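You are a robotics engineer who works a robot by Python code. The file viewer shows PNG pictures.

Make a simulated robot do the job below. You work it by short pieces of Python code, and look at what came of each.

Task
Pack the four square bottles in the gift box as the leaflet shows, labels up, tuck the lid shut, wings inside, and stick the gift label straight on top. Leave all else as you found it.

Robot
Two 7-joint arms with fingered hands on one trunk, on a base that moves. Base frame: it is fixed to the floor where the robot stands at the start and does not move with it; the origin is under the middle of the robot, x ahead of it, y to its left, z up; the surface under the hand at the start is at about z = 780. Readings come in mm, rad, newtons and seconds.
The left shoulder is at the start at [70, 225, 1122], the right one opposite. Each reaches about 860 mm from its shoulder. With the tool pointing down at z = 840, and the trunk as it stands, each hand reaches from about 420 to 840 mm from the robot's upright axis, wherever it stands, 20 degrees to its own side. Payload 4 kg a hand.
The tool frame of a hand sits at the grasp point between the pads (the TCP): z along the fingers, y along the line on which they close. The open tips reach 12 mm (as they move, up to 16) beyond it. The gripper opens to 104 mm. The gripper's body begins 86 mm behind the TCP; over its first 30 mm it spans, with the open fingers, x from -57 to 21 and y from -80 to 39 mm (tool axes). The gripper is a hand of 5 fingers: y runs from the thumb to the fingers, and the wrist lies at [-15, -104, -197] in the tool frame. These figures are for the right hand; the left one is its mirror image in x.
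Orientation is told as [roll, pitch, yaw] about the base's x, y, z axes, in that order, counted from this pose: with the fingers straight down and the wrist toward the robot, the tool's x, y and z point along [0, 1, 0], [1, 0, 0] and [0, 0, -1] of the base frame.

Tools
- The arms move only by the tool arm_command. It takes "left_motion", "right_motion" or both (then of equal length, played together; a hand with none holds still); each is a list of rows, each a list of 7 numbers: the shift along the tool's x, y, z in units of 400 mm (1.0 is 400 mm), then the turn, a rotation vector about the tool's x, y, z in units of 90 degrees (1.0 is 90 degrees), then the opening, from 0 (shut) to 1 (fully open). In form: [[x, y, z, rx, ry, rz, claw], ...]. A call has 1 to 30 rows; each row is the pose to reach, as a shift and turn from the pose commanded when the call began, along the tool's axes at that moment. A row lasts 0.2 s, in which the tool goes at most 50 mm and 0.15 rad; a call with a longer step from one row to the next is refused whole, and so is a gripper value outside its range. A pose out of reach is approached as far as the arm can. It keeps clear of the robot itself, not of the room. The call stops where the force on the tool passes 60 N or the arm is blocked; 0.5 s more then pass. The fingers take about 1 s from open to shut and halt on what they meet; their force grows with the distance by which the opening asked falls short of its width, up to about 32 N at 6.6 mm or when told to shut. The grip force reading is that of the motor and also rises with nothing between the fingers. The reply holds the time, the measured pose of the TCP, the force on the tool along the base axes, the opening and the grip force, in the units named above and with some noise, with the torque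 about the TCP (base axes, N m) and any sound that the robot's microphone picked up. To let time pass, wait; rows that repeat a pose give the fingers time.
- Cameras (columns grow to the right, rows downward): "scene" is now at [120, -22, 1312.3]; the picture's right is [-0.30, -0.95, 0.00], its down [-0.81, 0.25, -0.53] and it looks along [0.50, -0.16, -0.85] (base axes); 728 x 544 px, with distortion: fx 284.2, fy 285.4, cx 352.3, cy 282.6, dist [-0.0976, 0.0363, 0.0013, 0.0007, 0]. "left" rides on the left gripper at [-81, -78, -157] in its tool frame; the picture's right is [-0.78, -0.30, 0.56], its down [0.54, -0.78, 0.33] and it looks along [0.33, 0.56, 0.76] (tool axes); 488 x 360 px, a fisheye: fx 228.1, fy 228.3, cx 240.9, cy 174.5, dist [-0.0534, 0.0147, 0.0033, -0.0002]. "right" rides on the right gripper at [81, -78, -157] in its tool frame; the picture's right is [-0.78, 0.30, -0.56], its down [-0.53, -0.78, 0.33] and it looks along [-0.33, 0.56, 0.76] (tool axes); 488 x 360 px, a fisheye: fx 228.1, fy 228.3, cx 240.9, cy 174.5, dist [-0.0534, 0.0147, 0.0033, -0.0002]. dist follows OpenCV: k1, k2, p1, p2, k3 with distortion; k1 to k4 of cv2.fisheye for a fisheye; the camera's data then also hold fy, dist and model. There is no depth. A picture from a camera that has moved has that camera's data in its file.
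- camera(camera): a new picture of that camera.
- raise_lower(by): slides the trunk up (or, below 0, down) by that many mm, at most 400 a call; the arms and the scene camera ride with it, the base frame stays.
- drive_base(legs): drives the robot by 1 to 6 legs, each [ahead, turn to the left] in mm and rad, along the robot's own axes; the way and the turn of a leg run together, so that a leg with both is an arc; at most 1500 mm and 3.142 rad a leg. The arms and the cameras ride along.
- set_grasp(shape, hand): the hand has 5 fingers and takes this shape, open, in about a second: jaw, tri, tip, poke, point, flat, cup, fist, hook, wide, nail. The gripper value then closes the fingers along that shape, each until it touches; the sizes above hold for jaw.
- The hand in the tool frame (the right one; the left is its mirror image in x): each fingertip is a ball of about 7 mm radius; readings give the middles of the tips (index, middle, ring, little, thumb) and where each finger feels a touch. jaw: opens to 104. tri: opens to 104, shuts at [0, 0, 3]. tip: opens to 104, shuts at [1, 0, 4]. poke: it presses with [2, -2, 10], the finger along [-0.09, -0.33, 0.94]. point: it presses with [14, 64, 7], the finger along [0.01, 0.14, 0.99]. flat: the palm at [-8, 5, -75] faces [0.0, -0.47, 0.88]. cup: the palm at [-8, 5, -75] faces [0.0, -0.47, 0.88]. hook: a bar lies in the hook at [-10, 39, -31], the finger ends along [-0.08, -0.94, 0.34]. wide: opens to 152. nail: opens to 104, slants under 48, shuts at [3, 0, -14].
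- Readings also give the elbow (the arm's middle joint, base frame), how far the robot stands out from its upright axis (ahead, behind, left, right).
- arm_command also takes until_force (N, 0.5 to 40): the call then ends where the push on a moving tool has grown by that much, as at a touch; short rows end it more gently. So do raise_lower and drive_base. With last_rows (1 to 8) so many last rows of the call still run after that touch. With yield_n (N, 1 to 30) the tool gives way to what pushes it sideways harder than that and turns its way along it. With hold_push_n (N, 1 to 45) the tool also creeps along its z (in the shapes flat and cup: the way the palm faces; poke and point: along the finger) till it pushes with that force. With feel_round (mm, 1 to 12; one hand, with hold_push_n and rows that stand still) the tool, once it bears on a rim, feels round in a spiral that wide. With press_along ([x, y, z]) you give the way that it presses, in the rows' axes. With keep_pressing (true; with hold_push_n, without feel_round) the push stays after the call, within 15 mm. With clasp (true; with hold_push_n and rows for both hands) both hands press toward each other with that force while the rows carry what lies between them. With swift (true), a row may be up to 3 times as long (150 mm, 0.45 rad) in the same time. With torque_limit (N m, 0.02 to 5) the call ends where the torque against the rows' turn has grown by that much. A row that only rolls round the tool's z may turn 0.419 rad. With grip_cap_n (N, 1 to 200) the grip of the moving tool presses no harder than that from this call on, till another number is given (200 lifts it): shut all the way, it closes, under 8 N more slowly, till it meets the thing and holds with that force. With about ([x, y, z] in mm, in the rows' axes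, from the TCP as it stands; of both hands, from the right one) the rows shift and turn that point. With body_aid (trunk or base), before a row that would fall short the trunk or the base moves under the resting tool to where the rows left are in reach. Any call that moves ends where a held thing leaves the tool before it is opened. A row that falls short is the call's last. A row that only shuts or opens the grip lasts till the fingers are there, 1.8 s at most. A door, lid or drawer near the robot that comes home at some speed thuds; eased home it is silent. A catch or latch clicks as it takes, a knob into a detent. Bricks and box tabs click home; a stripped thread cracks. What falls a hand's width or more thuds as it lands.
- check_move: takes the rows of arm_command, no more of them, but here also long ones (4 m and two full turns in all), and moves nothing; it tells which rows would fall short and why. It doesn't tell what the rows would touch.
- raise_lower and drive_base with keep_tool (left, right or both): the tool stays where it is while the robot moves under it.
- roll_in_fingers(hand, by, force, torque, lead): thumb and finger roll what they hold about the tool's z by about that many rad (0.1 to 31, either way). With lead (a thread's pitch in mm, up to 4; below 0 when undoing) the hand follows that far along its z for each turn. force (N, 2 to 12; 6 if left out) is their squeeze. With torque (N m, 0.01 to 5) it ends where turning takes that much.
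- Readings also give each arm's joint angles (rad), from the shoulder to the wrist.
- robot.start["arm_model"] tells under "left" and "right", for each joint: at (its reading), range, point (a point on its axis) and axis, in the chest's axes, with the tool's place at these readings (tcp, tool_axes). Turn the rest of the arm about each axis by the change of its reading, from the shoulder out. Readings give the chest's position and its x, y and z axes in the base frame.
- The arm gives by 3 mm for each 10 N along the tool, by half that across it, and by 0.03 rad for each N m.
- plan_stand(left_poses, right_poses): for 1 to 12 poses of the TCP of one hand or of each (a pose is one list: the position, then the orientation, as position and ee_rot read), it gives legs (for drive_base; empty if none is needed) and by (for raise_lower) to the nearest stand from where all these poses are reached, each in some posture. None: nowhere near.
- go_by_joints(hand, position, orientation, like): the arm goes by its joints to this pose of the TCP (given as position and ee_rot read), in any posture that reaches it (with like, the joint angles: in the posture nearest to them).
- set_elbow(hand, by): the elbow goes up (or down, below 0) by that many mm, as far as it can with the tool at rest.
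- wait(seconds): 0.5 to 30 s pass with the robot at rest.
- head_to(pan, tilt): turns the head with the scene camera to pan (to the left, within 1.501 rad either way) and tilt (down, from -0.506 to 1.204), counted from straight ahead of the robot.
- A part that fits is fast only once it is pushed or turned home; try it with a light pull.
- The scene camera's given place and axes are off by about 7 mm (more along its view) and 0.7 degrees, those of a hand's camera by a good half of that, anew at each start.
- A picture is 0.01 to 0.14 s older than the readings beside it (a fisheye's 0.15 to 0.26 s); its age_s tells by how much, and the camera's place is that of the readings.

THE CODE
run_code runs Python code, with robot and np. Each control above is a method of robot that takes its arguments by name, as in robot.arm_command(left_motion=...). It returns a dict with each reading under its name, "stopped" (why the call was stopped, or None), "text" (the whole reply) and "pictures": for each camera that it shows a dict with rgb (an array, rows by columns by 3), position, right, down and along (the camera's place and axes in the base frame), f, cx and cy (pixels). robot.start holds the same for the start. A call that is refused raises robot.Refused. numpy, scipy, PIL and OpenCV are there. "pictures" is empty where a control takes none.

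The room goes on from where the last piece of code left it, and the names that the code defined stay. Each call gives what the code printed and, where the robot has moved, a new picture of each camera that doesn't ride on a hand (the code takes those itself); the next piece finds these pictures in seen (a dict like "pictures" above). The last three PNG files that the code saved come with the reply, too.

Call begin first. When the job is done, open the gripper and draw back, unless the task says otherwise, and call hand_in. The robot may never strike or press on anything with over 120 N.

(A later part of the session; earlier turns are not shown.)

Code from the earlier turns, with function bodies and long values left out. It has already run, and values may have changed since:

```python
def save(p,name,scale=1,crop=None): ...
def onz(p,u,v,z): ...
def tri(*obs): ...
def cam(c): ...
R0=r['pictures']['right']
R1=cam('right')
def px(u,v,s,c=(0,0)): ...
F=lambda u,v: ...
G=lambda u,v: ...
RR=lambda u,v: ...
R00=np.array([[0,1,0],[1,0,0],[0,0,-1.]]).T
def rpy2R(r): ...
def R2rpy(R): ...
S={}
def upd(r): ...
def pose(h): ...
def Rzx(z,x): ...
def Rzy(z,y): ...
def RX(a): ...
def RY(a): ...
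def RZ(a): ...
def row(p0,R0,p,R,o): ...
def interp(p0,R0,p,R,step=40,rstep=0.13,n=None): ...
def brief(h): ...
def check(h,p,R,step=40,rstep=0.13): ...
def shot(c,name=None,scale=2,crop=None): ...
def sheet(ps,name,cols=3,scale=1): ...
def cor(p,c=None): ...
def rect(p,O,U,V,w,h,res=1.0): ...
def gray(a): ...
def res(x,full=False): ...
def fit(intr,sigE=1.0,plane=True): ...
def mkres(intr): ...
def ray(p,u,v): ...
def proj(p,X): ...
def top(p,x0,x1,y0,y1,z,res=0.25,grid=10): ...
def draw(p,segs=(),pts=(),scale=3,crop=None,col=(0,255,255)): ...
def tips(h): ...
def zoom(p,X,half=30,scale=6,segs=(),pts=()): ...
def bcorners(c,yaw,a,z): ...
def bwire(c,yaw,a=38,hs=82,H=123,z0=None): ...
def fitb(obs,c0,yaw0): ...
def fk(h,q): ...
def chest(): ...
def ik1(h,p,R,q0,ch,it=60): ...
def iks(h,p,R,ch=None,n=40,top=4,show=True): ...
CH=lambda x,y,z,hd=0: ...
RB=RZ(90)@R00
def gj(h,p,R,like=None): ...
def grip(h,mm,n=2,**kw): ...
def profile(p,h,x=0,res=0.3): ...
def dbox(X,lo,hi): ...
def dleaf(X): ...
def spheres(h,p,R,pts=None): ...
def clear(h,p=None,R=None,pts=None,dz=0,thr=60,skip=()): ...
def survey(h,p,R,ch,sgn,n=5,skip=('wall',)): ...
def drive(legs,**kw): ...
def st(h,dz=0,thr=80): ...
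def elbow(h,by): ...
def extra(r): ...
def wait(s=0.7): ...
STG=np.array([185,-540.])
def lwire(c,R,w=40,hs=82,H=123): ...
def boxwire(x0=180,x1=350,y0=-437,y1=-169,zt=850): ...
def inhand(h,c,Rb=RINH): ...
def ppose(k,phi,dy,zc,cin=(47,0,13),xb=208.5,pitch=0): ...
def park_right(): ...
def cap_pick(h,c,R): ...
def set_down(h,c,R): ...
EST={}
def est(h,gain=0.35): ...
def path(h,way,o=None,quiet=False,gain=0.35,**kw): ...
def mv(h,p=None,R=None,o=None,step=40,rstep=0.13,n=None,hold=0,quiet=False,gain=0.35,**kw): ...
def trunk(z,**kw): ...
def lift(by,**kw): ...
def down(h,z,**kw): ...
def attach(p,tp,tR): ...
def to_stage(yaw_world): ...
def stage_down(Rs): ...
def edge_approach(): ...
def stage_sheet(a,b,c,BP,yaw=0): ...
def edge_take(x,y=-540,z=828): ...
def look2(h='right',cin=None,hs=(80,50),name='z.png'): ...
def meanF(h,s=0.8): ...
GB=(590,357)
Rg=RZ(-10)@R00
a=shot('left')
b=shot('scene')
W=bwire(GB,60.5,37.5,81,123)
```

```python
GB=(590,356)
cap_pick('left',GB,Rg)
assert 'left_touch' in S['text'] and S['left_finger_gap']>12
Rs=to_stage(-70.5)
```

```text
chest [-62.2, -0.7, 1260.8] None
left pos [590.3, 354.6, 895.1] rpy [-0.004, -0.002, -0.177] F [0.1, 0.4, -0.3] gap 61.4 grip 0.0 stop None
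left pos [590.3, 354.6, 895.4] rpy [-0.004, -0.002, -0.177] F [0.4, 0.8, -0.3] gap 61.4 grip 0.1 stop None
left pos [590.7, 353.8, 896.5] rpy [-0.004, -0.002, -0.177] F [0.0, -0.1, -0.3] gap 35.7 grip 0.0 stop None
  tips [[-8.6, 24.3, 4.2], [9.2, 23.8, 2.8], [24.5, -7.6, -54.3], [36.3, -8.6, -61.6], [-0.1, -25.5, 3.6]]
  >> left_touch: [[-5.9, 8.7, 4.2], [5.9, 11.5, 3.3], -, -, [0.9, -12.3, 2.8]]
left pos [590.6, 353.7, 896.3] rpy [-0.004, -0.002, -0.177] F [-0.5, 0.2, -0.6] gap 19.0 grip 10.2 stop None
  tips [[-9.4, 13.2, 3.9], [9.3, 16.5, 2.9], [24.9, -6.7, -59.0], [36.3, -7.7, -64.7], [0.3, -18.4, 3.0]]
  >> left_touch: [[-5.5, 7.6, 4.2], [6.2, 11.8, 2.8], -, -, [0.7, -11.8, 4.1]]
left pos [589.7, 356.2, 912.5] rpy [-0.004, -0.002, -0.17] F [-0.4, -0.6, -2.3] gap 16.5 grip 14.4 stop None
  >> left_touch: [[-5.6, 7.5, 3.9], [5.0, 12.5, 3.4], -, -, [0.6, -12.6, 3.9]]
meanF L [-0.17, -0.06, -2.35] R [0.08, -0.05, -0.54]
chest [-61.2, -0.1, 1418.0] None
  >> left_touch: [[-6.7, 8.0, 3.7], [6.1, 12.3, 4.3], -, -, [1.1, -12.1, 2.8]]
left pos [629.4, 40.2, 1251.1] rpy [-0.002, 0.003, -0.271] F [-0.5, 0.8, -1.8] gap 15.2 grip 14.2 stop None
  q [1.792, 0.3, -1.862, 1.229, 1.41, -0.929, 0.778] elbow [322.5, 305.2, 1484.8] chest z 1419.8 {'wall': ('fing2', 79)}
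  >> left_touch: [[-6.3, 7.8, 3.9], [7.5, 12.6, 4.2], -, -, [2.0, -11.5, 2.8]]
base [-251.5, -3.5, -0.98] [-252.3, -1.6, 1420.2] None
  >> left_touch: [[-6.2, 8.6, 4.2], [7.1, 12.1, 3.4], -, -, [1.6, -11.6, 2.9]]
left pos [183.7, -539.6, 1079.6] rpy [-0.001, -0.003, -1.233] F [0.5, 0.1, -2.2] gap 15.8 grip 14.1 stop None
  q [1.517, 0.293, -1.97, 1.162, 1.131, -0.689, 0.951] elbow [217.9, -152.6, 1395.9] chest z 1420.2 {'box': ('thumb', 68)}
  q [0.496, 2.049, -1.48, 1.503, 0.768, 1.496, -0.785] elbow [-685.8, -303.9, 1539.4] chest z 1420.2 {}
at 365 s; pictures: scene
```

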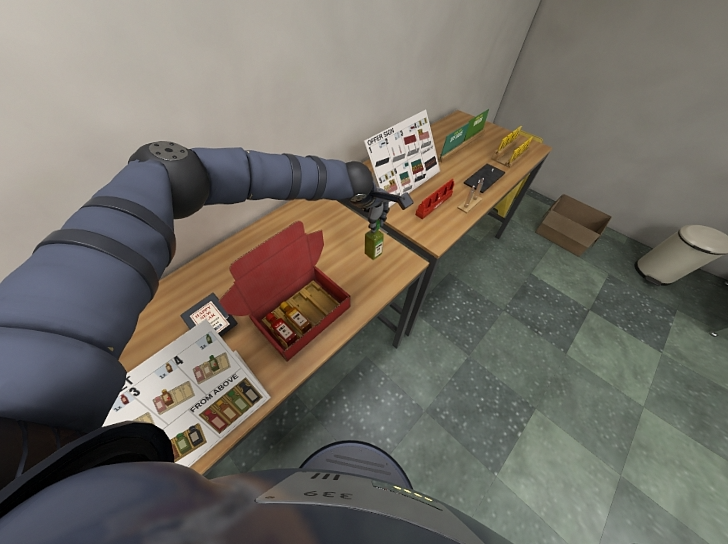

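```python
a=stage_down(Rs); b,c=edge_approach()
stage_sheet(a,b,c,np.array([185.5,-540.]))
```

```text
chest [-252.5, 0.1, 1253.9] None
left pos [184.1, -540.1, 913.6] rpy [-0.001, -0.003, -1.232] F [0.2, 0.4, -1.1] gap 15.8 grip 14.3 stop None
  >> left_touch: [[-5.9, 8.3, 3.5], [6.5, 11.3, 4.7], -, -, [2.4, -11.7, 3.3]]
  >> stopped in row 7 (left hand): the force on the tool changed by as much as was asked; the commanded pose now lies on the row's line, as far along as the tool got
left pos [184.6, -540.0, 897.5] rpy [-0.003, -0.002, -1.232] F [0.1, -0.2, -1.5] gap 15.8 grip 14.6 stop stopped in row 7 (left hand): the force on the tool changed by as much as was asked; the commanded pose now lies on the row's line, as far along as the tool got
  >> left_touch: [[-6.0, 7.1, 4.1], [7.1, 13.1, 2.8], -, -, [1.9, -11.6, 2.9]]
meanF L [0.17, 0.19, -1.58] R [0.09, 0.09, 0.11]
  >> left_touch: [[-5.4, 8.1, 4.2], [6.7, 12.3, 2.9], -, -, [2.6, -11.9, 2.9]]
left pos [182.0, -540.3, 896.4] rpy [0.007, 0.001, -1.225] F [-0.1, 0.6, 0.3] gap 15.8 grip 14.1 stop None
  >> left_touch: [[-5.3, 8.2, 4.0], [7.3, 12.0, 3.2], -, -, [1.9, -12.4, 3.1]]
meanF L [-0.45, -0.07, 0.12] R [-0.09, -0.24, -0.6]
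left pos [183.3, -539.3, 895.9] rpy [0.008, 0.002, -1.223] F [0.6, 0.8, -0.2] gap 30.5 grip 0.1 stop None
  tips [[-9.7, 22.2, 3.6], [9.1, 21.8, 3.4], [24.3, -6.9, -55.9], [36.7, -8.3, -63.5], [0.0, -23.7, 2.8]]
left pos [183.3, -539.4, 895.8] rpy [0.008, 0.002, -1.223] F [-0.2, 0.1, 0.1] gap 60.1 grip 0.0 stop None
  tips [[-9.8, 37.3, 4.5], [8.2, 38.4, 3.8], [24.6, -7.0, -55.0], [35.9, -9.1, -61.7], [0.1, -40.0, 2.6]]
chest [-252.5, -0.6, 1420.6] None
base [-252.0, -2.1, -0.003] [-252.4, -0.7, 1420.9] None
left pos [131.5, 301.0, 1337.8] rpy [-0.001, -0.003, 0.0] F [-0.2, -0.5, 0.1] gap 60.2 grip 0.1 stop None
  q [2.257, 1.531, -1.763, 2.461, 1.449, -1.471, 0.941] elbow [-152.2, 553.1, 1441.2] chest z 1422.2 {}
right pos [109.9, -540.6, 1110.2] rpy [-1.567, 0.0, 1.572] F [-0.8, -0.2, 0.2] gap 43.0 grip 0.1 stop None
  q [0.337, 1.595, -1.587, 1.372, 0.862, 1.457, -1.196] elbow [-184.3, -555.3, 1406.9]
right pos [109.9, -540.6, 1110.1] rpy [-1.567, 0.0, 1.572] F [-0.1, 1.1, -0.2] gap 65.3 grip 0.1 stop None
  tips [[8.2, 40.3, 3.6], [-8.6, 40.9, 3.4], [-24.0, -6.8, -54.9], [-36.2, -8.4, -61.6], [0.2, -41.1, 2.8]]
chest [-252.3, -0.1, 1149.4] None
right pos [111.1, -540.5, 836.3] rpy [-1.567, 0.0, 1.572] F [0.6, -0.1, 0.3] gap 65.4 grip 0.0 stop None
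  q [0.304, 1.587, -1.559, 1.365, 0.866, 1.459, -1.201] elbow [-179.9, -557.4, 1135.4] chest z 1149.4 {'table': ('thumb', 42)}
  q [2.251, 1.527, -1.766, 2.461, 1.443, -1.468, 0.942] elbow [-152.3, 550.6, 1169.0] chest z 1149.4 {}
right pos [138.0, -538.7, 826.9] rpy [-1.578, -0.002, 1.572] F [0.0, -0.4, 0.1] gap 65.4 grip 0.1 stop None
right pos [138.0, -541.1, 826.1] rpy [-1.578, -0.002, 1.572] F [0.8, 0.1, 0.4] gap 65.4 grip 0.1 stop None
at 396 s; pictures: scene, z.png
```

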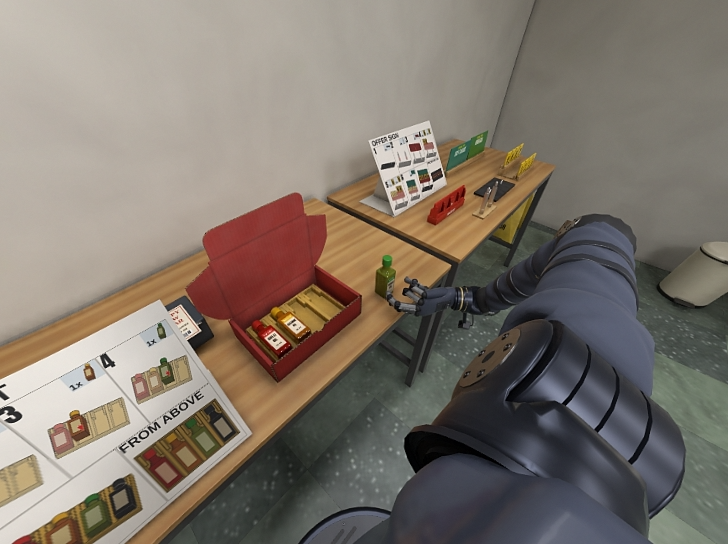

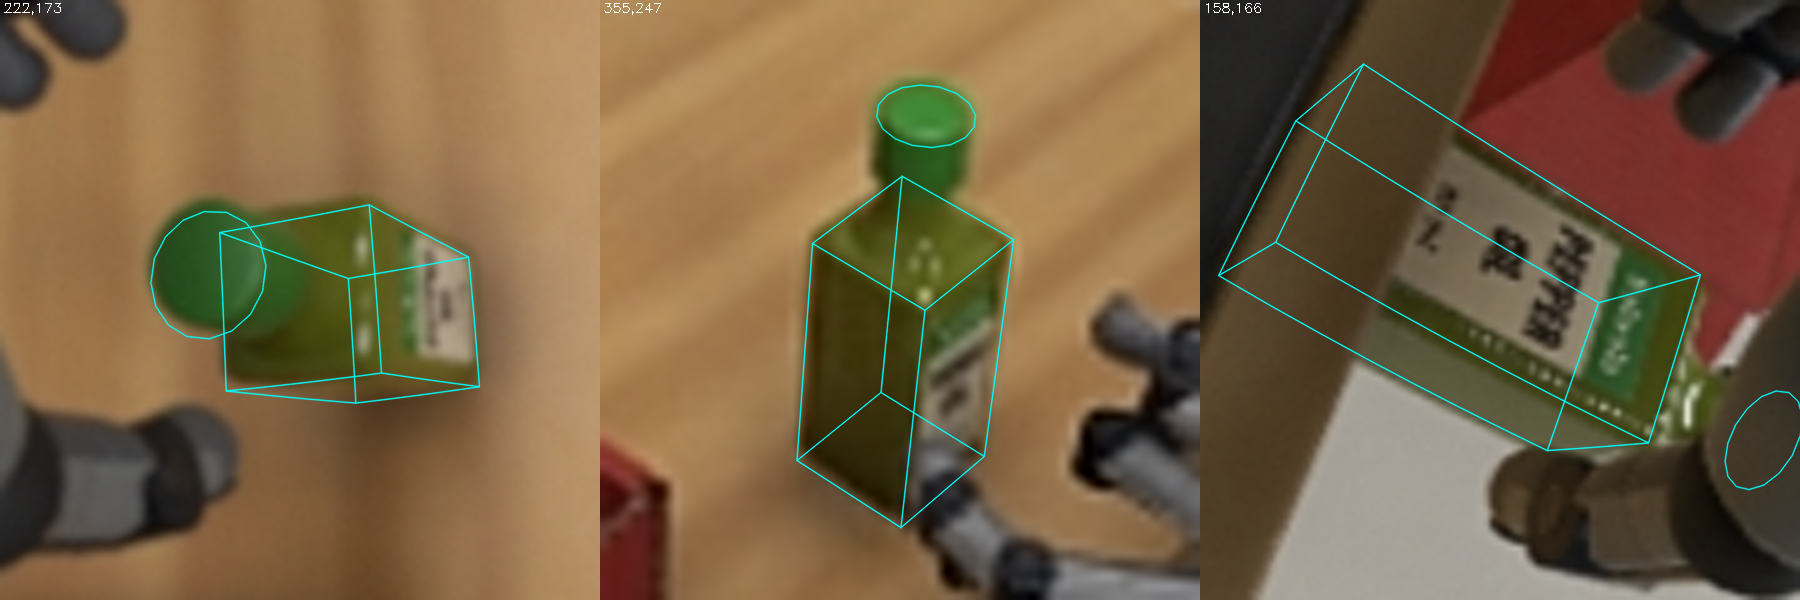

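```python
edge_take(172.5,-540.5)
CIN=(46,0,14)
p,R=ppose(2,10,-1,880,CIN); print(p,check('right',p,R).split('\n')[0])
mv('right',p,R,step=15,rstep=0.08); st('right'); mv('right',p,R)
down('right',848)
a,b=look2(cin=CIN)
```

```text
right pos [172.3, -540.8, 827.6] rpy [-1.572, 0.002, 1.565] F [-0.6, 1.0, -0.1] gap 65.4 grip 0.0 stop None
right pos [172.4, -540.8, 827.4] rpy [-1.572, 0.002, 1.566] F [0.4, 0.0, -0.4] gap 46.6 grip 0.0 stop None
  tips [[7.6, 30.6, 3.6], [-8.8, 29.9, 4.3], [-24.0, -6.8, -54.9], [-36.2, -8.4, -61.6], [-0.1, -31.1, 2.3]]
  >> right_touch: [[8.7, 21.3, 3.5], [-8.5, 20.9, 2.8], -, -, [-0.7, -19.3, 3.4]]
right pos [172.4, -540.8, 827.6] rpy [-1.572, 0.002, 1.566] F [0.4, 0.8, 0.6] gap 35.7 grip 16.3 stop None
  tips [[7.8, 24.8, 3.6], [-7.9, 24.9, 3.3], [-25.3, -7.4, -62.8], [-34.8, -6.8, -68.4], [0.1, -24.3, 3.2]]
  >> right_touch: [[8.2, 20.2, 3.2], [-9.3, 20.8, 2.8], -, -, [1.4, -18.8, 3.1]]
right pos [172.7, -541.0, 849.9] rpy [-1.572, 0.004, 1.565] F [-0.5, -0.1, -2.3] gap 35.4 grip 15.3 stop None
  >> right_touch: [[8.3, 21.7, 4.6], [-9.1, 19.8, 3.2], -, -, [1.0, -19.6, 2.5]]
meanF L [0.14, -0.49, -0.16] R [0.55, -0.06, -1.53]
chest [-251.8, -1.3, 1195.6] None
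  >> right_touch: [[7.3, 20.1, 3.8], [-9.4, 20.2, 4.2], -, -, [0.3, -19.8, 2.5]]
right pos [219.6, -470.8, 961.0] rpy [-0.004, 0.003, 1.565] F [0.7, -0.6, -1.9] gap 34.6 grip 16.0 stop None
  q [-0.85, 2.37, -0.152, 1.239, 0.162, 1.271, 0.846] elbow [4.8, -461.8, 1334.9] chest z 1195.1 {'lid': ('fing3', 71)}
[ 254.5   -333.931  893.787] every row is in reach
  >> right_touch: [[9.1, 19.7, 4.0], [-8.5, 19.8, 4.0], -, -, [-0.1, -18.8, 3.3]]
right pos [255.4, -333.6, 893.6] rpy [0.003, -0.174, 1.569] F [-0.9, -0.9, -3.6] gap 34.3 grip 15.8 stop None
  q [-1.119, 2.409, 0.178, 1.323, 0.262, 1.086, 0.887] elbow [49.0, -448.3, 1286.0] chest z 1195.2 {'lid': ('palm', 31), 'box': ('thumb', 24)}
  >> right_touch: [[8.9, 19.6, 3.7], [-9.5, 19.7, 3.6], -, -, [0.4, -20.0, 2.6]]
right pos [255.1, -334.4, 894.6] rpy [0.001, -0.176, 1.569] F [0.0, 0.7, -2.5] gap 34.3 grip 15.7 stop None
chest [-251.7, -0.6, 1150.1] None
right pos [256.1, -333.8, 847.4] rpy [0.001, -0.176, 1.569] F [0.0, -0.5, -2.2] gap 34.3 grip 16.0 stop None
at 415 s; pictures: scene, z.png
```

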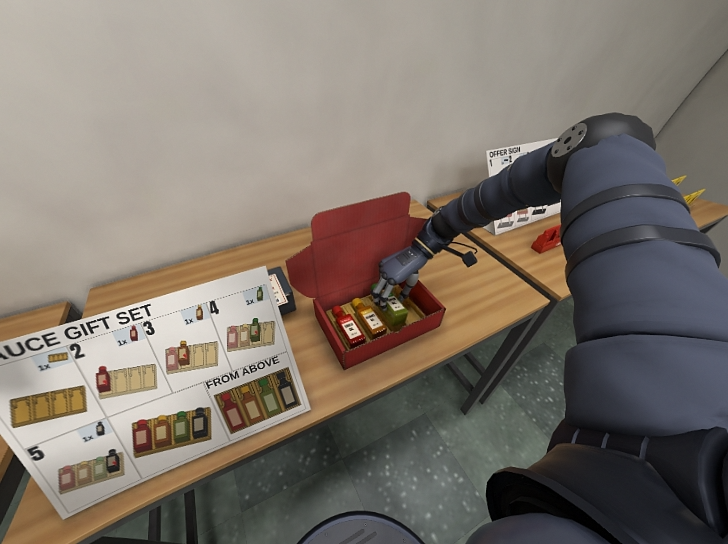

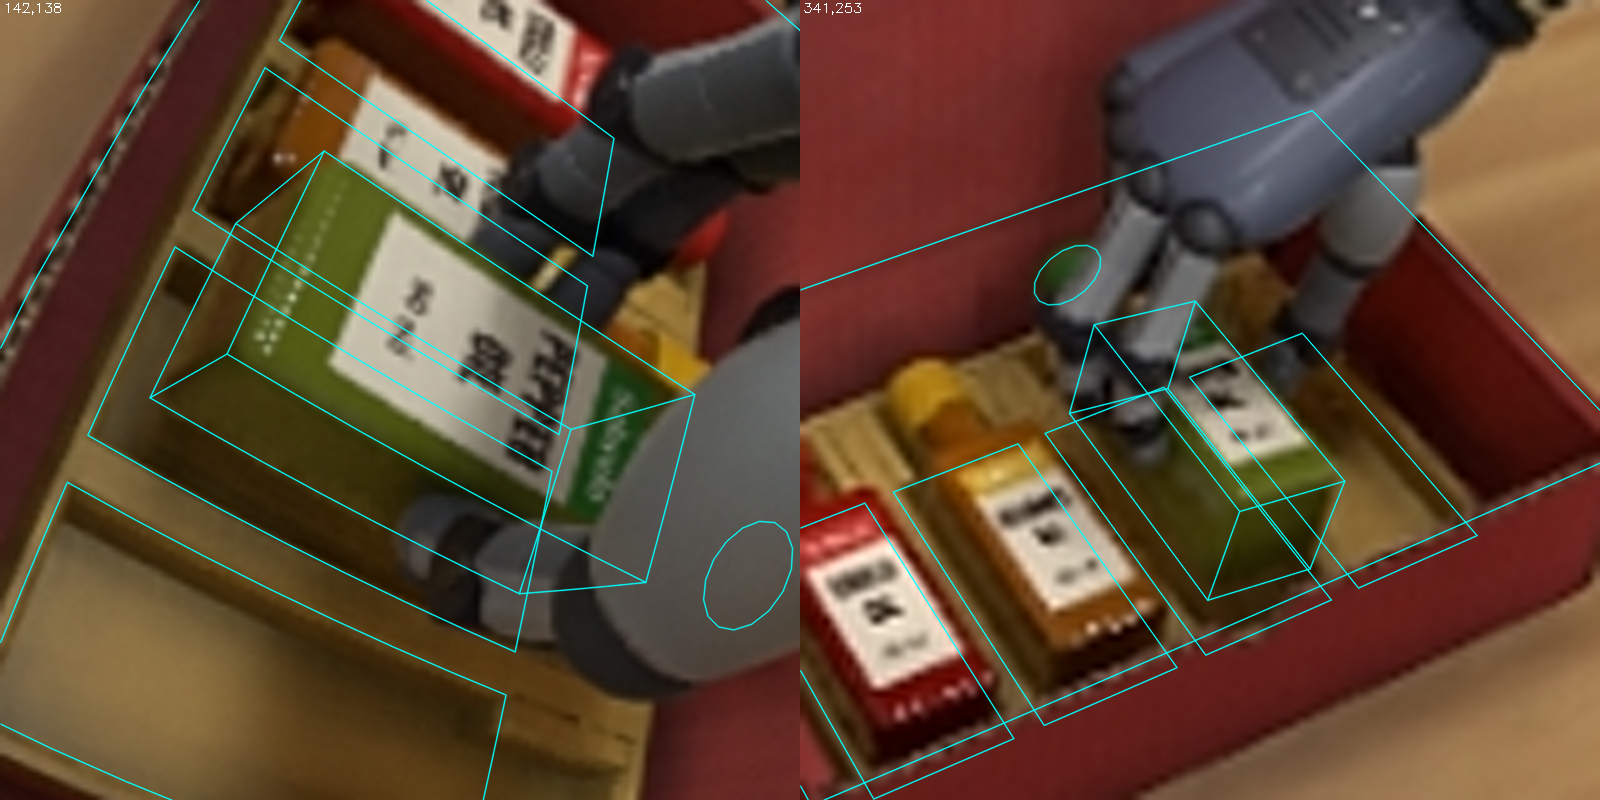

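```python
p,R=est('right'); mv('right',[253.5,-333.9,p[2]],R,step=3)
lift(-12,until_force=3)
def sink(zmin=822,stepz=2.5,fl=3.0):
    for i in range(12):
        lift(-stepz); f=meanF('right',0.6); print(S['right_position'],f)
        if f[2]>-0.3 or np.abs(f[:2]).max()>fl or S['right_position'][2]<zmin: break
sink()
a,b=look2(cin=(45,0,14),name='z0.png')
if S['right_position'][2]<828:
    grip('right',43,n=3)
    lift(70); brief('right')
    a,b=look2()
```

```text
>> right_touch: [[8.4, 20.1, 4.1], [-9.1, 20.2, 3.8], -, -, [-0.4, -20.7, 2.5]]
right pos [254.4, -334.1, 849.9] rpy [0.001, -0.176, 1.569] F [0.3, 0.7, -2.2] gap 34.3 grip 16.3 stop None
chest [-250.8, -0.6, 1140.0] None
chest [-252.3, 0.5, 1137.7] None
[254.4, -334.0, 834.2] [ 0.16  0.22 -1.79]
chest [-252.4, -0.8, 1134.6] None
[254.0, -333.4, 831.4] [ 0.17 -0.34 -1.47]
chest [-250.5, -0.1, 1130.0] None
[253.4, -332.4, 829.5] [-0.01 -0.38 -1.55]
chest [-250.6, -0.2, 1130.1] None
[254.0, -333.3, 827.8] [ 0.23 -0.57 -1.76]
chest [-250.5, -1.0, 1127.8] None
[253.2, -333.7, 824.6] [-0.12 -1.38 -1.73]
chest [-251.5, -1.1, 1124.2] None
[255.0, -333.5, 822.6] [ 0.06 -0.33 -1.01]
chest [-252.6, 0.3, 1124.5] None
[252.9, -332.6, 821.1] [-1.25 -0.01  2.83]
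  >> right_touch: [[8.6, 20.6, 1.2], [-7.7, 38.1, 5.1], -, -, -]
right pos [252.5, -332.4, 821.1] rpy [0.0, -0.177, 1.567] F [0.2, -0.1, 0.4] gap 42.7 grip 0.0 stop None
  tips [[9.5, 27.6, 2.9], [-8.0, 28.9, 3.9], [-25.3, -3.7, -64.3], [-37.2, -5.1, -70.7], [1.4, -29.0, 2.6]]
chest [-251.1, 0.1, 1192.5] None
right pos [254.2, -333.4, 889.8] rpy [0.002, -0.177, 1.567] F [-0.3, -0.1, 0.0] gap 42.3 grip 0.0 stop None
at 430 s; pictures: scene, z0.png, z.png
```

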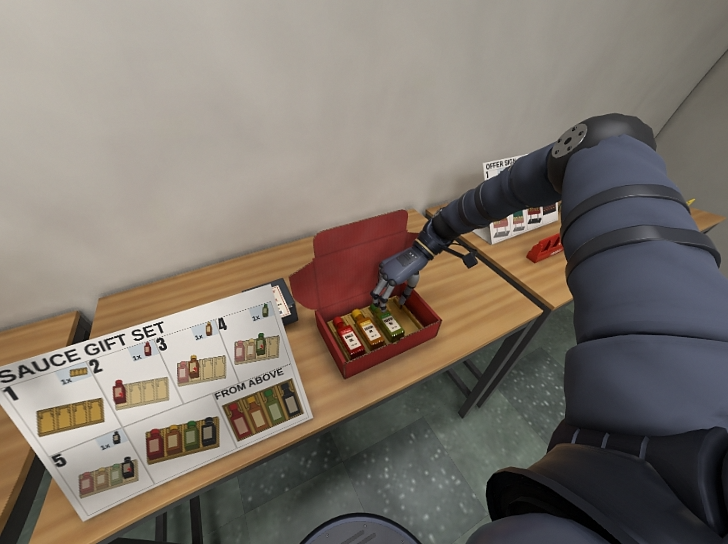

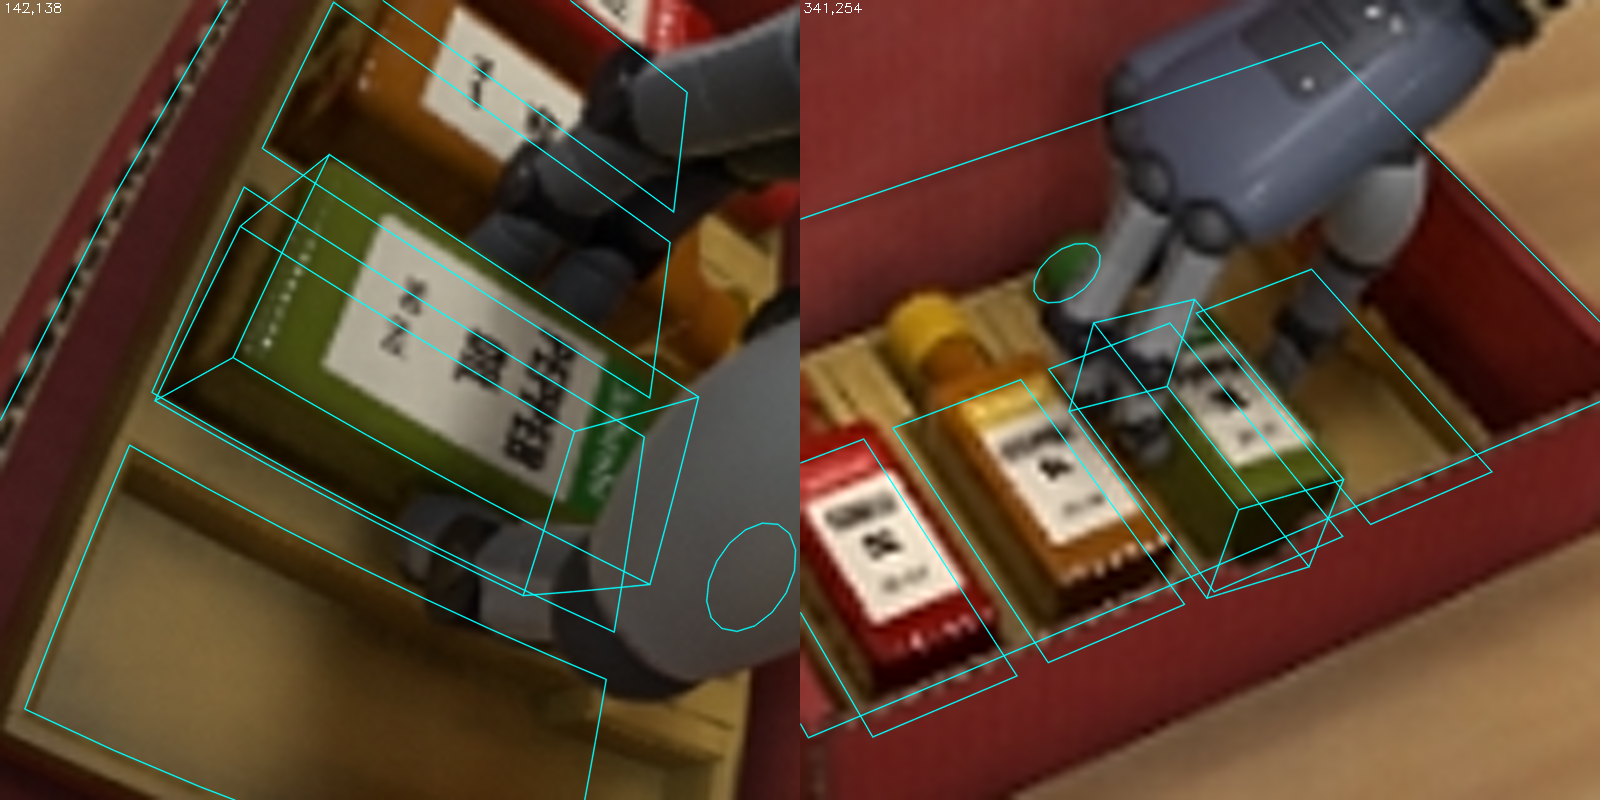

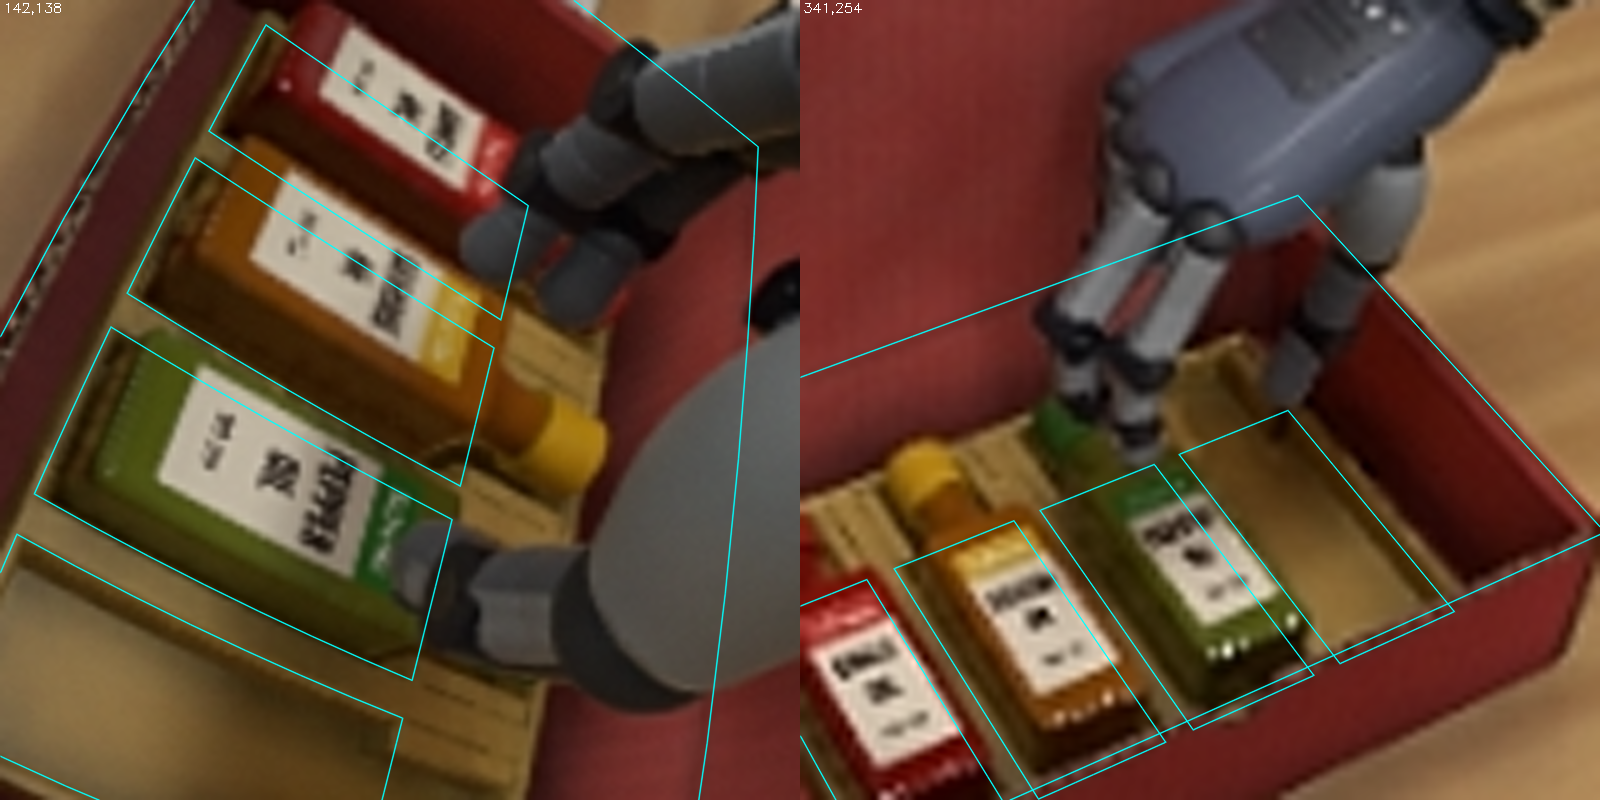

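```python
trunk(1420)
mv('right',[230,-400,1200],RB); grip('right',62)
KB=(420,-417); Rk=RZ(110)@R00
for z in (1250,):
    survey('right',[*KB,896],Rk,CH(-40,0,z),1,6)
o=iks('right',[208,-480,1180],Rk,top=6)
st('right')
```

```text
chest [-251.4, 0.8, 1417.9] None
right pos [229.0, -398.8, 1200.8] rpy [-0.001, -0.005, 1.572] F [0.4, 0.1, 0.5] gap 42.3 grip 0.0 stop None
right pos [229.9, -397.8, 1201.9] rpy [0.001, -0.005, 1.576] F [-0.2, -0.6, -0.2] gap 61.3 grip 0.1 stop None
  tips [[8.1, 37.1, 4.0], [-8.0, 38.2, 3.4], [-25.0, -7.1, -56.2], [-36.1, -8.2, -62.1], [-0.3, -38.9, 2.5]]
   0.57 [ 1.26  1.14 -1.62  1.22 -0.95  1.44  1.15] [ 178. -516. 1202.] {'lid': ('cam', 35)}
   0.52 [ 1.12  1.14 -1.41  1.22 -1.04  1.49  1.19] [ 173. -516. 1185.] {'lid': ('cam', 35)}
   0.39 [ 1.61  1.09 -2.18  1.23 -0.69  1.31  1.03] [ 198. -509. 1246.] {'lid': ('cam', 35)}
   0.24 [ 1.53  0.03  2.04  1.22  1.44  1.77 -0.01] [ 358. -252. 1226.] {'lid': ('cam', 35)}
   0.24 [1.69 0.15 2.33 1.22 1.15 1.56 0.05] [ 353. -287. 1276.] {'lid': ('cam', 35)}
   0.23 [ 0.64  0.97 -0.55  1.22 -1.46  1.78  1.28] [ 160. -491. 1104.] {'lid': ('fore', 28)}
17 solutions
   0.27 [ 1.93  1.14 -2.29  1.13 -0.69  1.6   1.03] elbow [ -37. -520. 1460.]
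   0.2 [-0.95  2.35 -0.01  1.13 -0.05  1.46  0.66] elbow [  15. -463. 1538.]
   0.19 [-0.96  2.25  0.16  1.13 -0.22  1.47  0.77] elbow [  -1. -482. 1523.]
   0.14 [ 1.15  1.17 -1.06  1.13 -1.16  1.86  1.23] elbow [ -49. -524. 1369.]
   0.12 [ 1.09  1.16 -0.97  1.13 -1.2   1.89  1.24] elbow [ -48. -523. 1362.]
   0.1 [1.73 0.17 1.97 1.13 1.23 1.91 0.01] elbow [ 136. -301. 1464.]
  q [-0.77, 2.353, 0.019, 1.424, 0.01, 1.136, 1.061] elbow [-6.6, -460.8, 1575.4] chest z 1419.1 {}
at 436 s; pictures: scene
```

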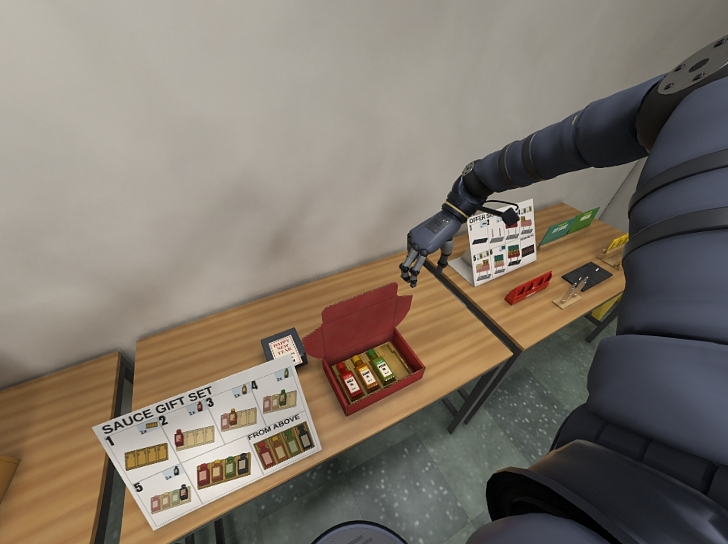

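```python
try: gj('right',[208,-430,1230],Rk,like=[1.4,1.15,-1.6,1.4,-0.95,1.44,1.2])
except Exception as e: print(e)
EST.clear()
drive([[-40-S['chest position'][0],0]])
mv('right',[*KB,1150],Rk); st('right')
mv('right',[*KB,1080],Rk,step=20); st('right'); st('right',-100); st('right',-184); st('left',-184)
upd(robot.head_to(pan=-0.6,tilt=0.95))
a=shot('right','r.png')
```

```text
right pos [209.3, -430.2, 1230.1] rpy [-0.001, -0.001, 1.918] F [0.6, -0.5, 1.4] gap 61.4 grip 0.0 stop None
  q [1.546, 1.222, -1.527, 1.311, -0.951, 1.74, 1.368] elbow [-52.9, -530.1, 1423.5]
base [-44.3, -2.4, -0.003] [-39.8, -1.2, 1420.8] None
right pos [416.4, -418.0, 1151.2] rpy [0.002, -0.004, 1.917] F [-0.3, -0.5, -0.3] gap 61.4 grip 0.0 stop None
  q [1.408, 1.201, -1.571, 1.319, -0.962, 1.578, 1.292] elbow [159.5, -525.8, 1403.0] chest z 1421.4 {'lid': ('fing', 77)}
right pos [418.2, -418.6, 1080.9] rpy [-0.004, 0.001, 1.918] F [-0.3, 0.0, 0.7] gap 61.4 grip 0.0 stop None
  q [1.274, 1.141, -1.592, 1.236, -0.967, 1.463, 1.18] elbow [174.3, -518.8, 1374.2] chest z 1421.4 {'lid': ('fing', 39)}
  q [1.274, 1.141, -1.592, 1.236, -0.967, 1.463, 1.18] elbow [174.3, -518.8, 1374.2] chest z 1421.4 {'lid': ('palm', 34)}
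  q [1.274, 1.141, -1.592, 1.236, -0.967, 1.463, 1.18] elbow [174.3, -518.8, 1374.2] chest z 1421.4 {'lid': ('palm', 34), 'box': ('fing', 59)}
  q [2.293, 1.529, -1.808, 2.459, 1.445, -1.466, 0.941] elbow [56.5, 551.0, 1440.5] chest z 1421.4 {}
at 448 s; pictures: scene, r.png
```

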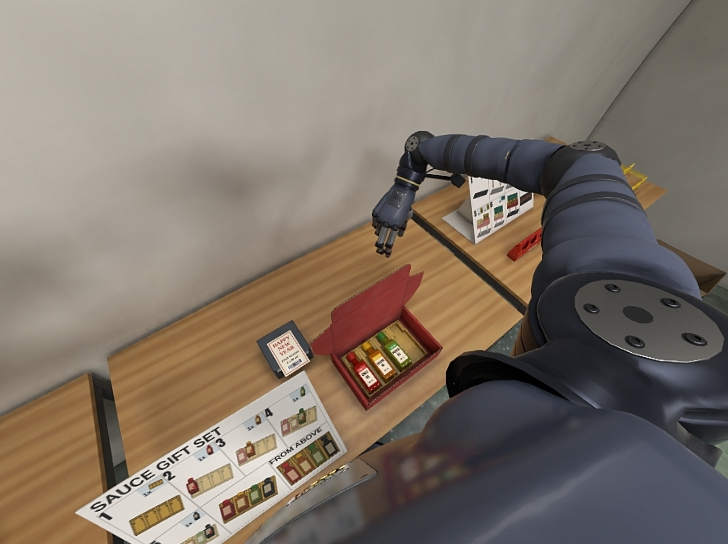

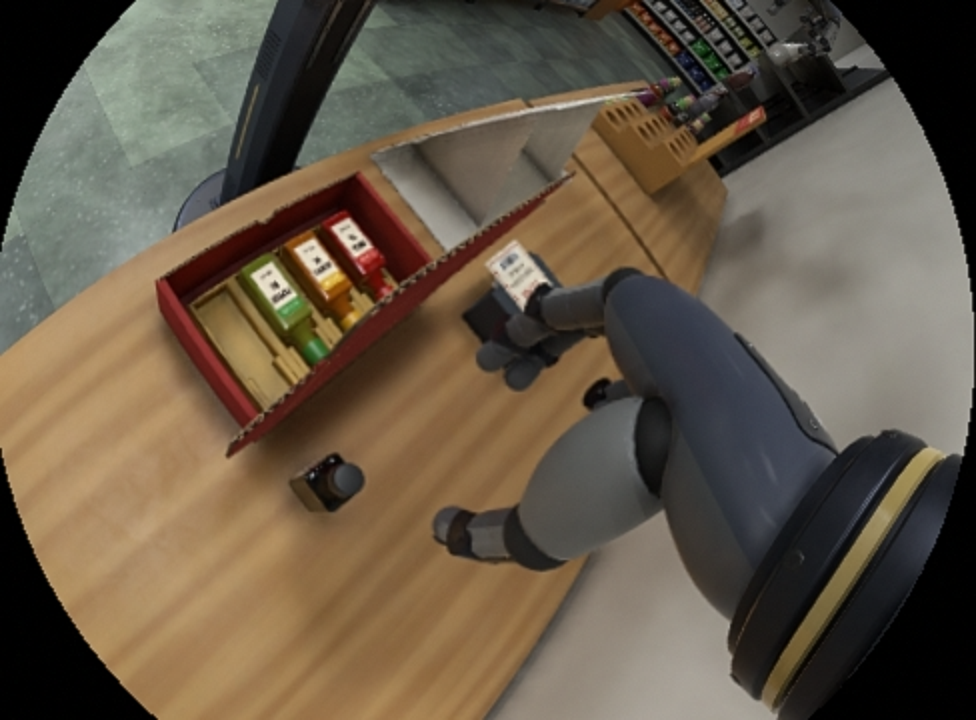

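```python
a0=a
down('right',950); st('right')
a=shot('right')
print(tri((a0,*px(349,481,2)),(R1,183,283),(R0,242,298)))
def bright(im,g=0.55): return (255*(im/255.)**g).astype(np.uint8)
sheet([bright(zoom(a,[*KB,870],60,6,segs=bwire(KB,-10,37.5,81,123))),bright(top(a,380,470,-462,-372,861,0.125))],'z.png',2)
```

```text
chest [-42.6, -2.6, 1292.7] None
right pos [420.0, -419.4, 951.6] rpy [-0.005, 0.003, 1.918] F [0.5, -0.6, 0.3] gap 61.4 grip 0.1 stop None
  q [1.292, 1.14, -1.623, 1.234, -0.955, 1.452, 1.173] elbow [175.5, -520.5, 1250.2] chest z 1292.7 {'lid': ('palm', 36)}
(array([ 421.139, -420.741,  902.585]), [1.9, 2.4, 2.7])
at 450 s; pictures: scene, z.png
```

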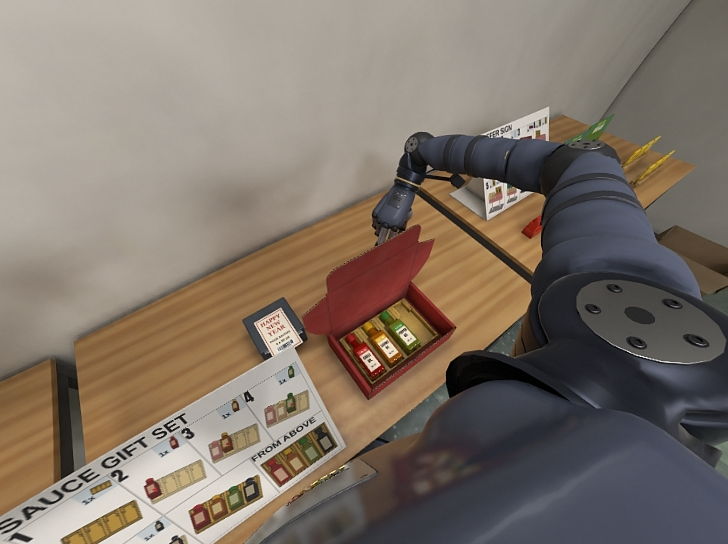

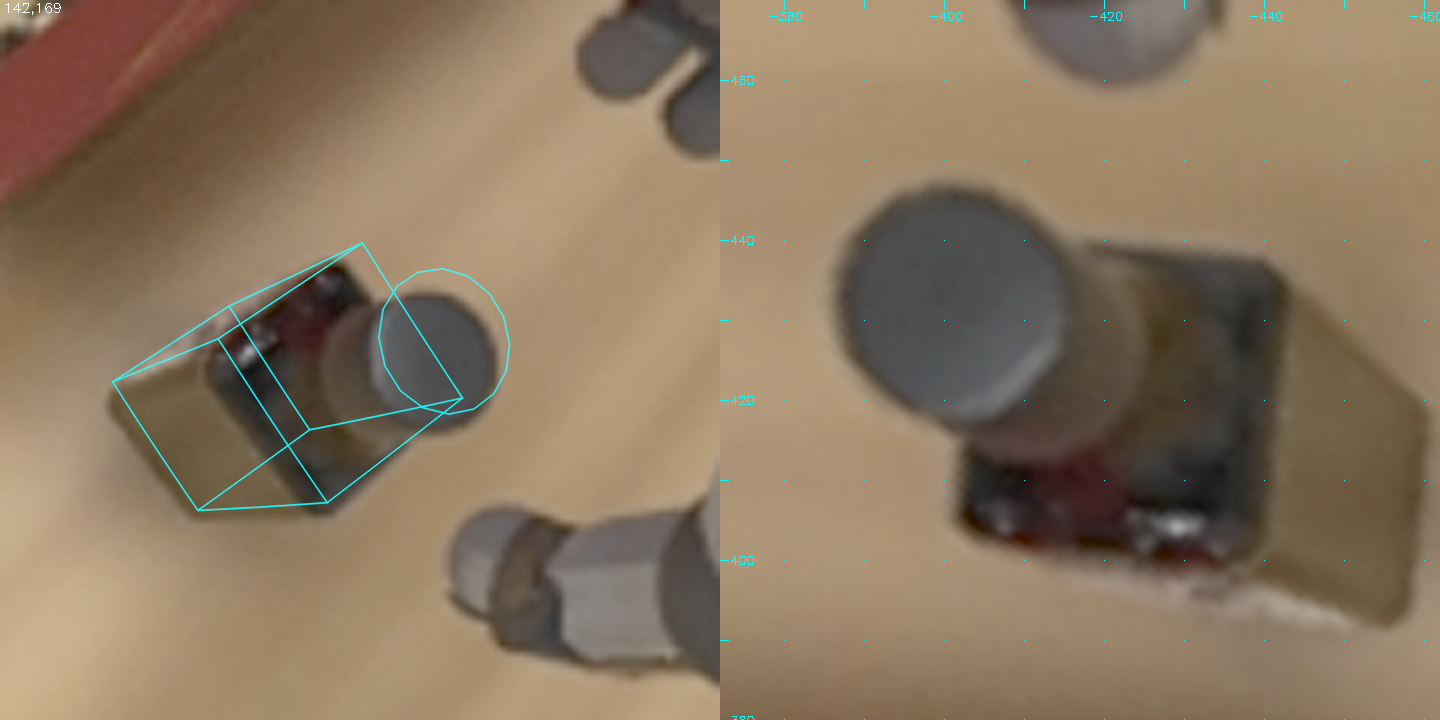

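```python
print(onz(a,*px(433,362,6,(142,169)),902.5))
KB=(420,-421.5)
cap_pick('right',KB,Rk)
assert 'right_touch' in S['text'] and S['right_finger_gap']>12
mv('right',[430,-450,950],Rk,step=10); st('right')
trunk(1420); st('right')
mv('right',[425,-540,1170],Rk,step=25); st('right')
```

```text
[ 421.032 -421.196  902.5  ]
chest [-44.4, -1.8, 1235.3] None
right pos [421.1, -421.5, 896.8] rpy [-0.004, 0.001, 1.918] F [-0.3, -0.4, 0.9] gap 61.4 grip 0.1 stop None
right pos [420.9, -421.6, 896.9] rpy [-0.004, 0.001, 1.918] F [-0.5, 0.3, -0.6] gap 61.4 grip 0.0 stop None
right pos [421.0, -421.5, 896.8] rpy [-0.004, 0.001, 1.918] F [-0.3, -0.5, -0.6] gap 35.1 grip 0.1 stop None
  tips [[8.7, 23.1, 4.5], [-8.9, 24.6, 5.0], [-25.5, -6.9, -54.7], [-36.1, -8.2, -62.1], [0.1, -24.6, 3.1]]
  >> right_touch: [[6.4, 12.1, 3.2], [-6.7, 12.7, 3.2], -, -, [-0.6, -10.4, 2.9]]
right pos [420.9, -421.7, 896.4] rpy [-0.004, 0.001, 1.918] F [-0.3, -0.6, 0.1] gap 20.6 grip 9.4 stop None
  tips [[7.9, 15.7, 3.2], [-9.5, 16.3, 3.4], [-24.7, -6.5, -60.4], [-35.9, -7.8, -67.0], [-0.1, -15.7, 2.9]]
  >> right_touch: [[6.3, 11.2, 4.1], [-6.9, 13.0, 3.9], -, -, [-1.0, -10.3, 2.4]]
right pos [419.3, -421.8, 912.8] rpy [-0.001, -0.002, 1.923] F [-0.3, 0.3, -1.4] gap 18.4 grip 14.2 stop None
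  >> right_touch: [[6.3, 11.7, 3.8], [-6.9, 12.9, 4.4], -, -, [-0.4, -10.1, 2.9]]
meanF L [-0.17, 0.09, -0.22] R [-0.45, -0.04, -2.25]
  >> right_touch: [[5.8, 11.5, 4.2], [-7.2, 12.6, 4.0], -, -, [-0.8, -9.8, 3.1]]
right pos [430.1, -450.0, 950.5] rpy [-0.001, -0.002, 1.923] F [-0.6, -0.3, -0.6] gap 18.4 grip 14.2 stop None
  q [1.388, 1.148, -1.581, 1.141, -0.963, 1.627, 1.164] elbow [174.0, -522.3, 1208.1] chest z 1235.4 {'lid': ('palm', 47)}
chest [-42.3, -2.2, 1417.8] None
  q [1.407, 1.15, -1.606, 1.145, -0.955, 1.623, 1.164] elbow [170.7, -524.5, 1392.9] chest z 1417.8 {'lid': ('fing', 72)}
  >> right_touch: [[5.7, 12.1, 3.3], [-7.3, 12.7, 3.1], -, -, [-1.1, -11.1, 3.0]]
right pos [425.9, -539.2, 1170.0] rpy [0.003, 0.0, 1.921] F [0.0, -0.3, -2.1] gap 18.3 grip 14.7 stop None
  q [1.468, 1.1, -1.585, 0.773, -1.018, 1.869, 0.937] elbow [188.4, -512.9, 1400.5] chest z 1417.8 {}
at 465 s; pictures: scene
```

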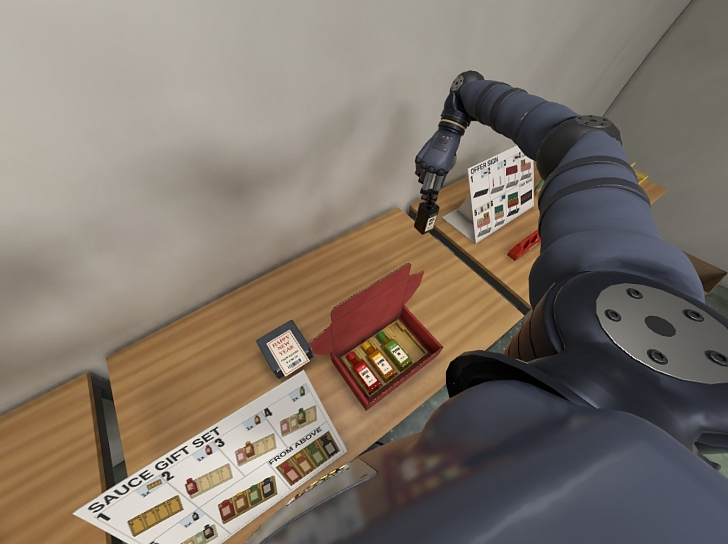

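```python
EST.clear(); drive([[-250-S['chest position'][0],0]])
Rs=RZ(115.3)@R00
print(check('right',[*STG,1090],Rs).split('\n')[0])
mv('right',[*STG,1090],Rs,step=20); st('right'); st('right',-194); mv('right',[*STG,1090],Rs)
down('right',912); set_down('right',STG,Rs)
mv('right',[*STG,945],Rs,step=15,quiet=True); a=shot('right')
trunk(1420); st('right')
sheet([bright(zoom(a,[*STG,870],60,6,segs=bwire(STG,0,37.5,81,123))),bright(top(a,145,235,-585,-495,861,0.125))],'z.png',2)
```

```text
>> right_touch: [[5.1, 10.7, 3.7], [-7.2, 13.1, 2.2], -, -, [-0.6, -11.4, 2.7]]
base [-253.2, -5.1, 0.0] [-252.4, -1.3, 1417.3] None
every row is in reach
  >> right_touch: [[5.2, 10.1, 2.4], [-5.4, 12.3, 2.8], -, -, [-1.2, -11.3, 2.8]]
right pos [188.4, -540.4, 1088.6] rpy [0.001, -0.003, 2.011] F [0.0, 0.5, -2.2] gap 18.1 grip 14.3 stop None
  q [1.288, 1.136, -1.6, 0.834, -1.002, 1.742, 0.785] elbow [-31.6, -517.6, 1371.8] chest z 1417.7 {}
  q [1.288, 1.136, -1.6, 0.834, -1.002, 1.742, 0.785] elbow [-31.6, -517.6, 1371.8] chest z 1417.7 {'box': ('fing', 70)}
  >> right_touch: [[6.3, 11.3, 2.6], [-6.2, 12.7, 3.6], -, -, [-0.4, -11.1, 2.7]]
right pos [186.5, -541.2, 1090.5] rpy [-0.001, -0.003, 2.008] F [-0.1, -0.2, -2.0] gap 18.1 grip 13.6 stop None
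chest [-250.9, -2.0, 1241.1] None
right pos [186.2, -540.9, 913.8] rpy [0.0, -0.004, 2.011] F [0.1, -0.4, -3.2] gap 18.1 grip 13.4 stop None
  >> right_touch: [[6.8, 11.9, 3.0], [-6.2, 13.2, 4.2], -, -, [0.8, -10.7, 2.7]]
  >> stopped in row 6 (right hand): the force on the tool changed by as much as was asked; the commanded pose now lies on the row's line, as far along as the tool got
right pos [184.0, -539.4, 896.9] rpy [0.002, -0.005, 2.009] F [0.5, 1.5, -1.6] gap 17.8 grip 13.7 stop stopped in row 6 (right hand): the force on the tool changed by as much as was asked; the commanded pose now lies on the row's line, as far along as the tool got
  >> right_touch: [[5.5, 12.2, 3.0], [-6.9, 13.1, 4.0], -, -, [0.0, -10.8, 2.5]]
meanF L [0.26, 0.18, -0.32] R [-0.2, -0.36, -0.83]
right pos [184.1, -539.3, 896.8] rpy [0.002, -0.005, 2.009] F [0.2, 0.3, 0.4] gap 29.8 grip 0.2 stop None
  tips [[9.0, 22.2, 4.1], [-7.5, 22.9, 3.5], [-25.2, -7.3, -57.6], [-36.5, -7.3, -61.9], [-0.1, -22.9, 2.7]]
right pos [184.1, -539.3, 896.8] rpy [0.002, -0.005, 2.009] F [0.1, -0.7, -0.7] gap 62.1 grip 0.0 stop None
  tips [[10.0, 38.3, 4.5], [-9.3, 38.0, 3.7], [-24.8, -7.0, -55.3], [-37.0, -7.9, -61.1], [-0.6, -39.4, 3.0]]
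chest [-250.5, 0.5, 1417.5] None
  q [1.386, 1.183, -1.637, 0.909, -1.005, 1.778, 0.838] elbow [-41.9, -524.3, 1389.8] chest z 1417.5 {}
at 482 s; pictures: scene, z.png
```

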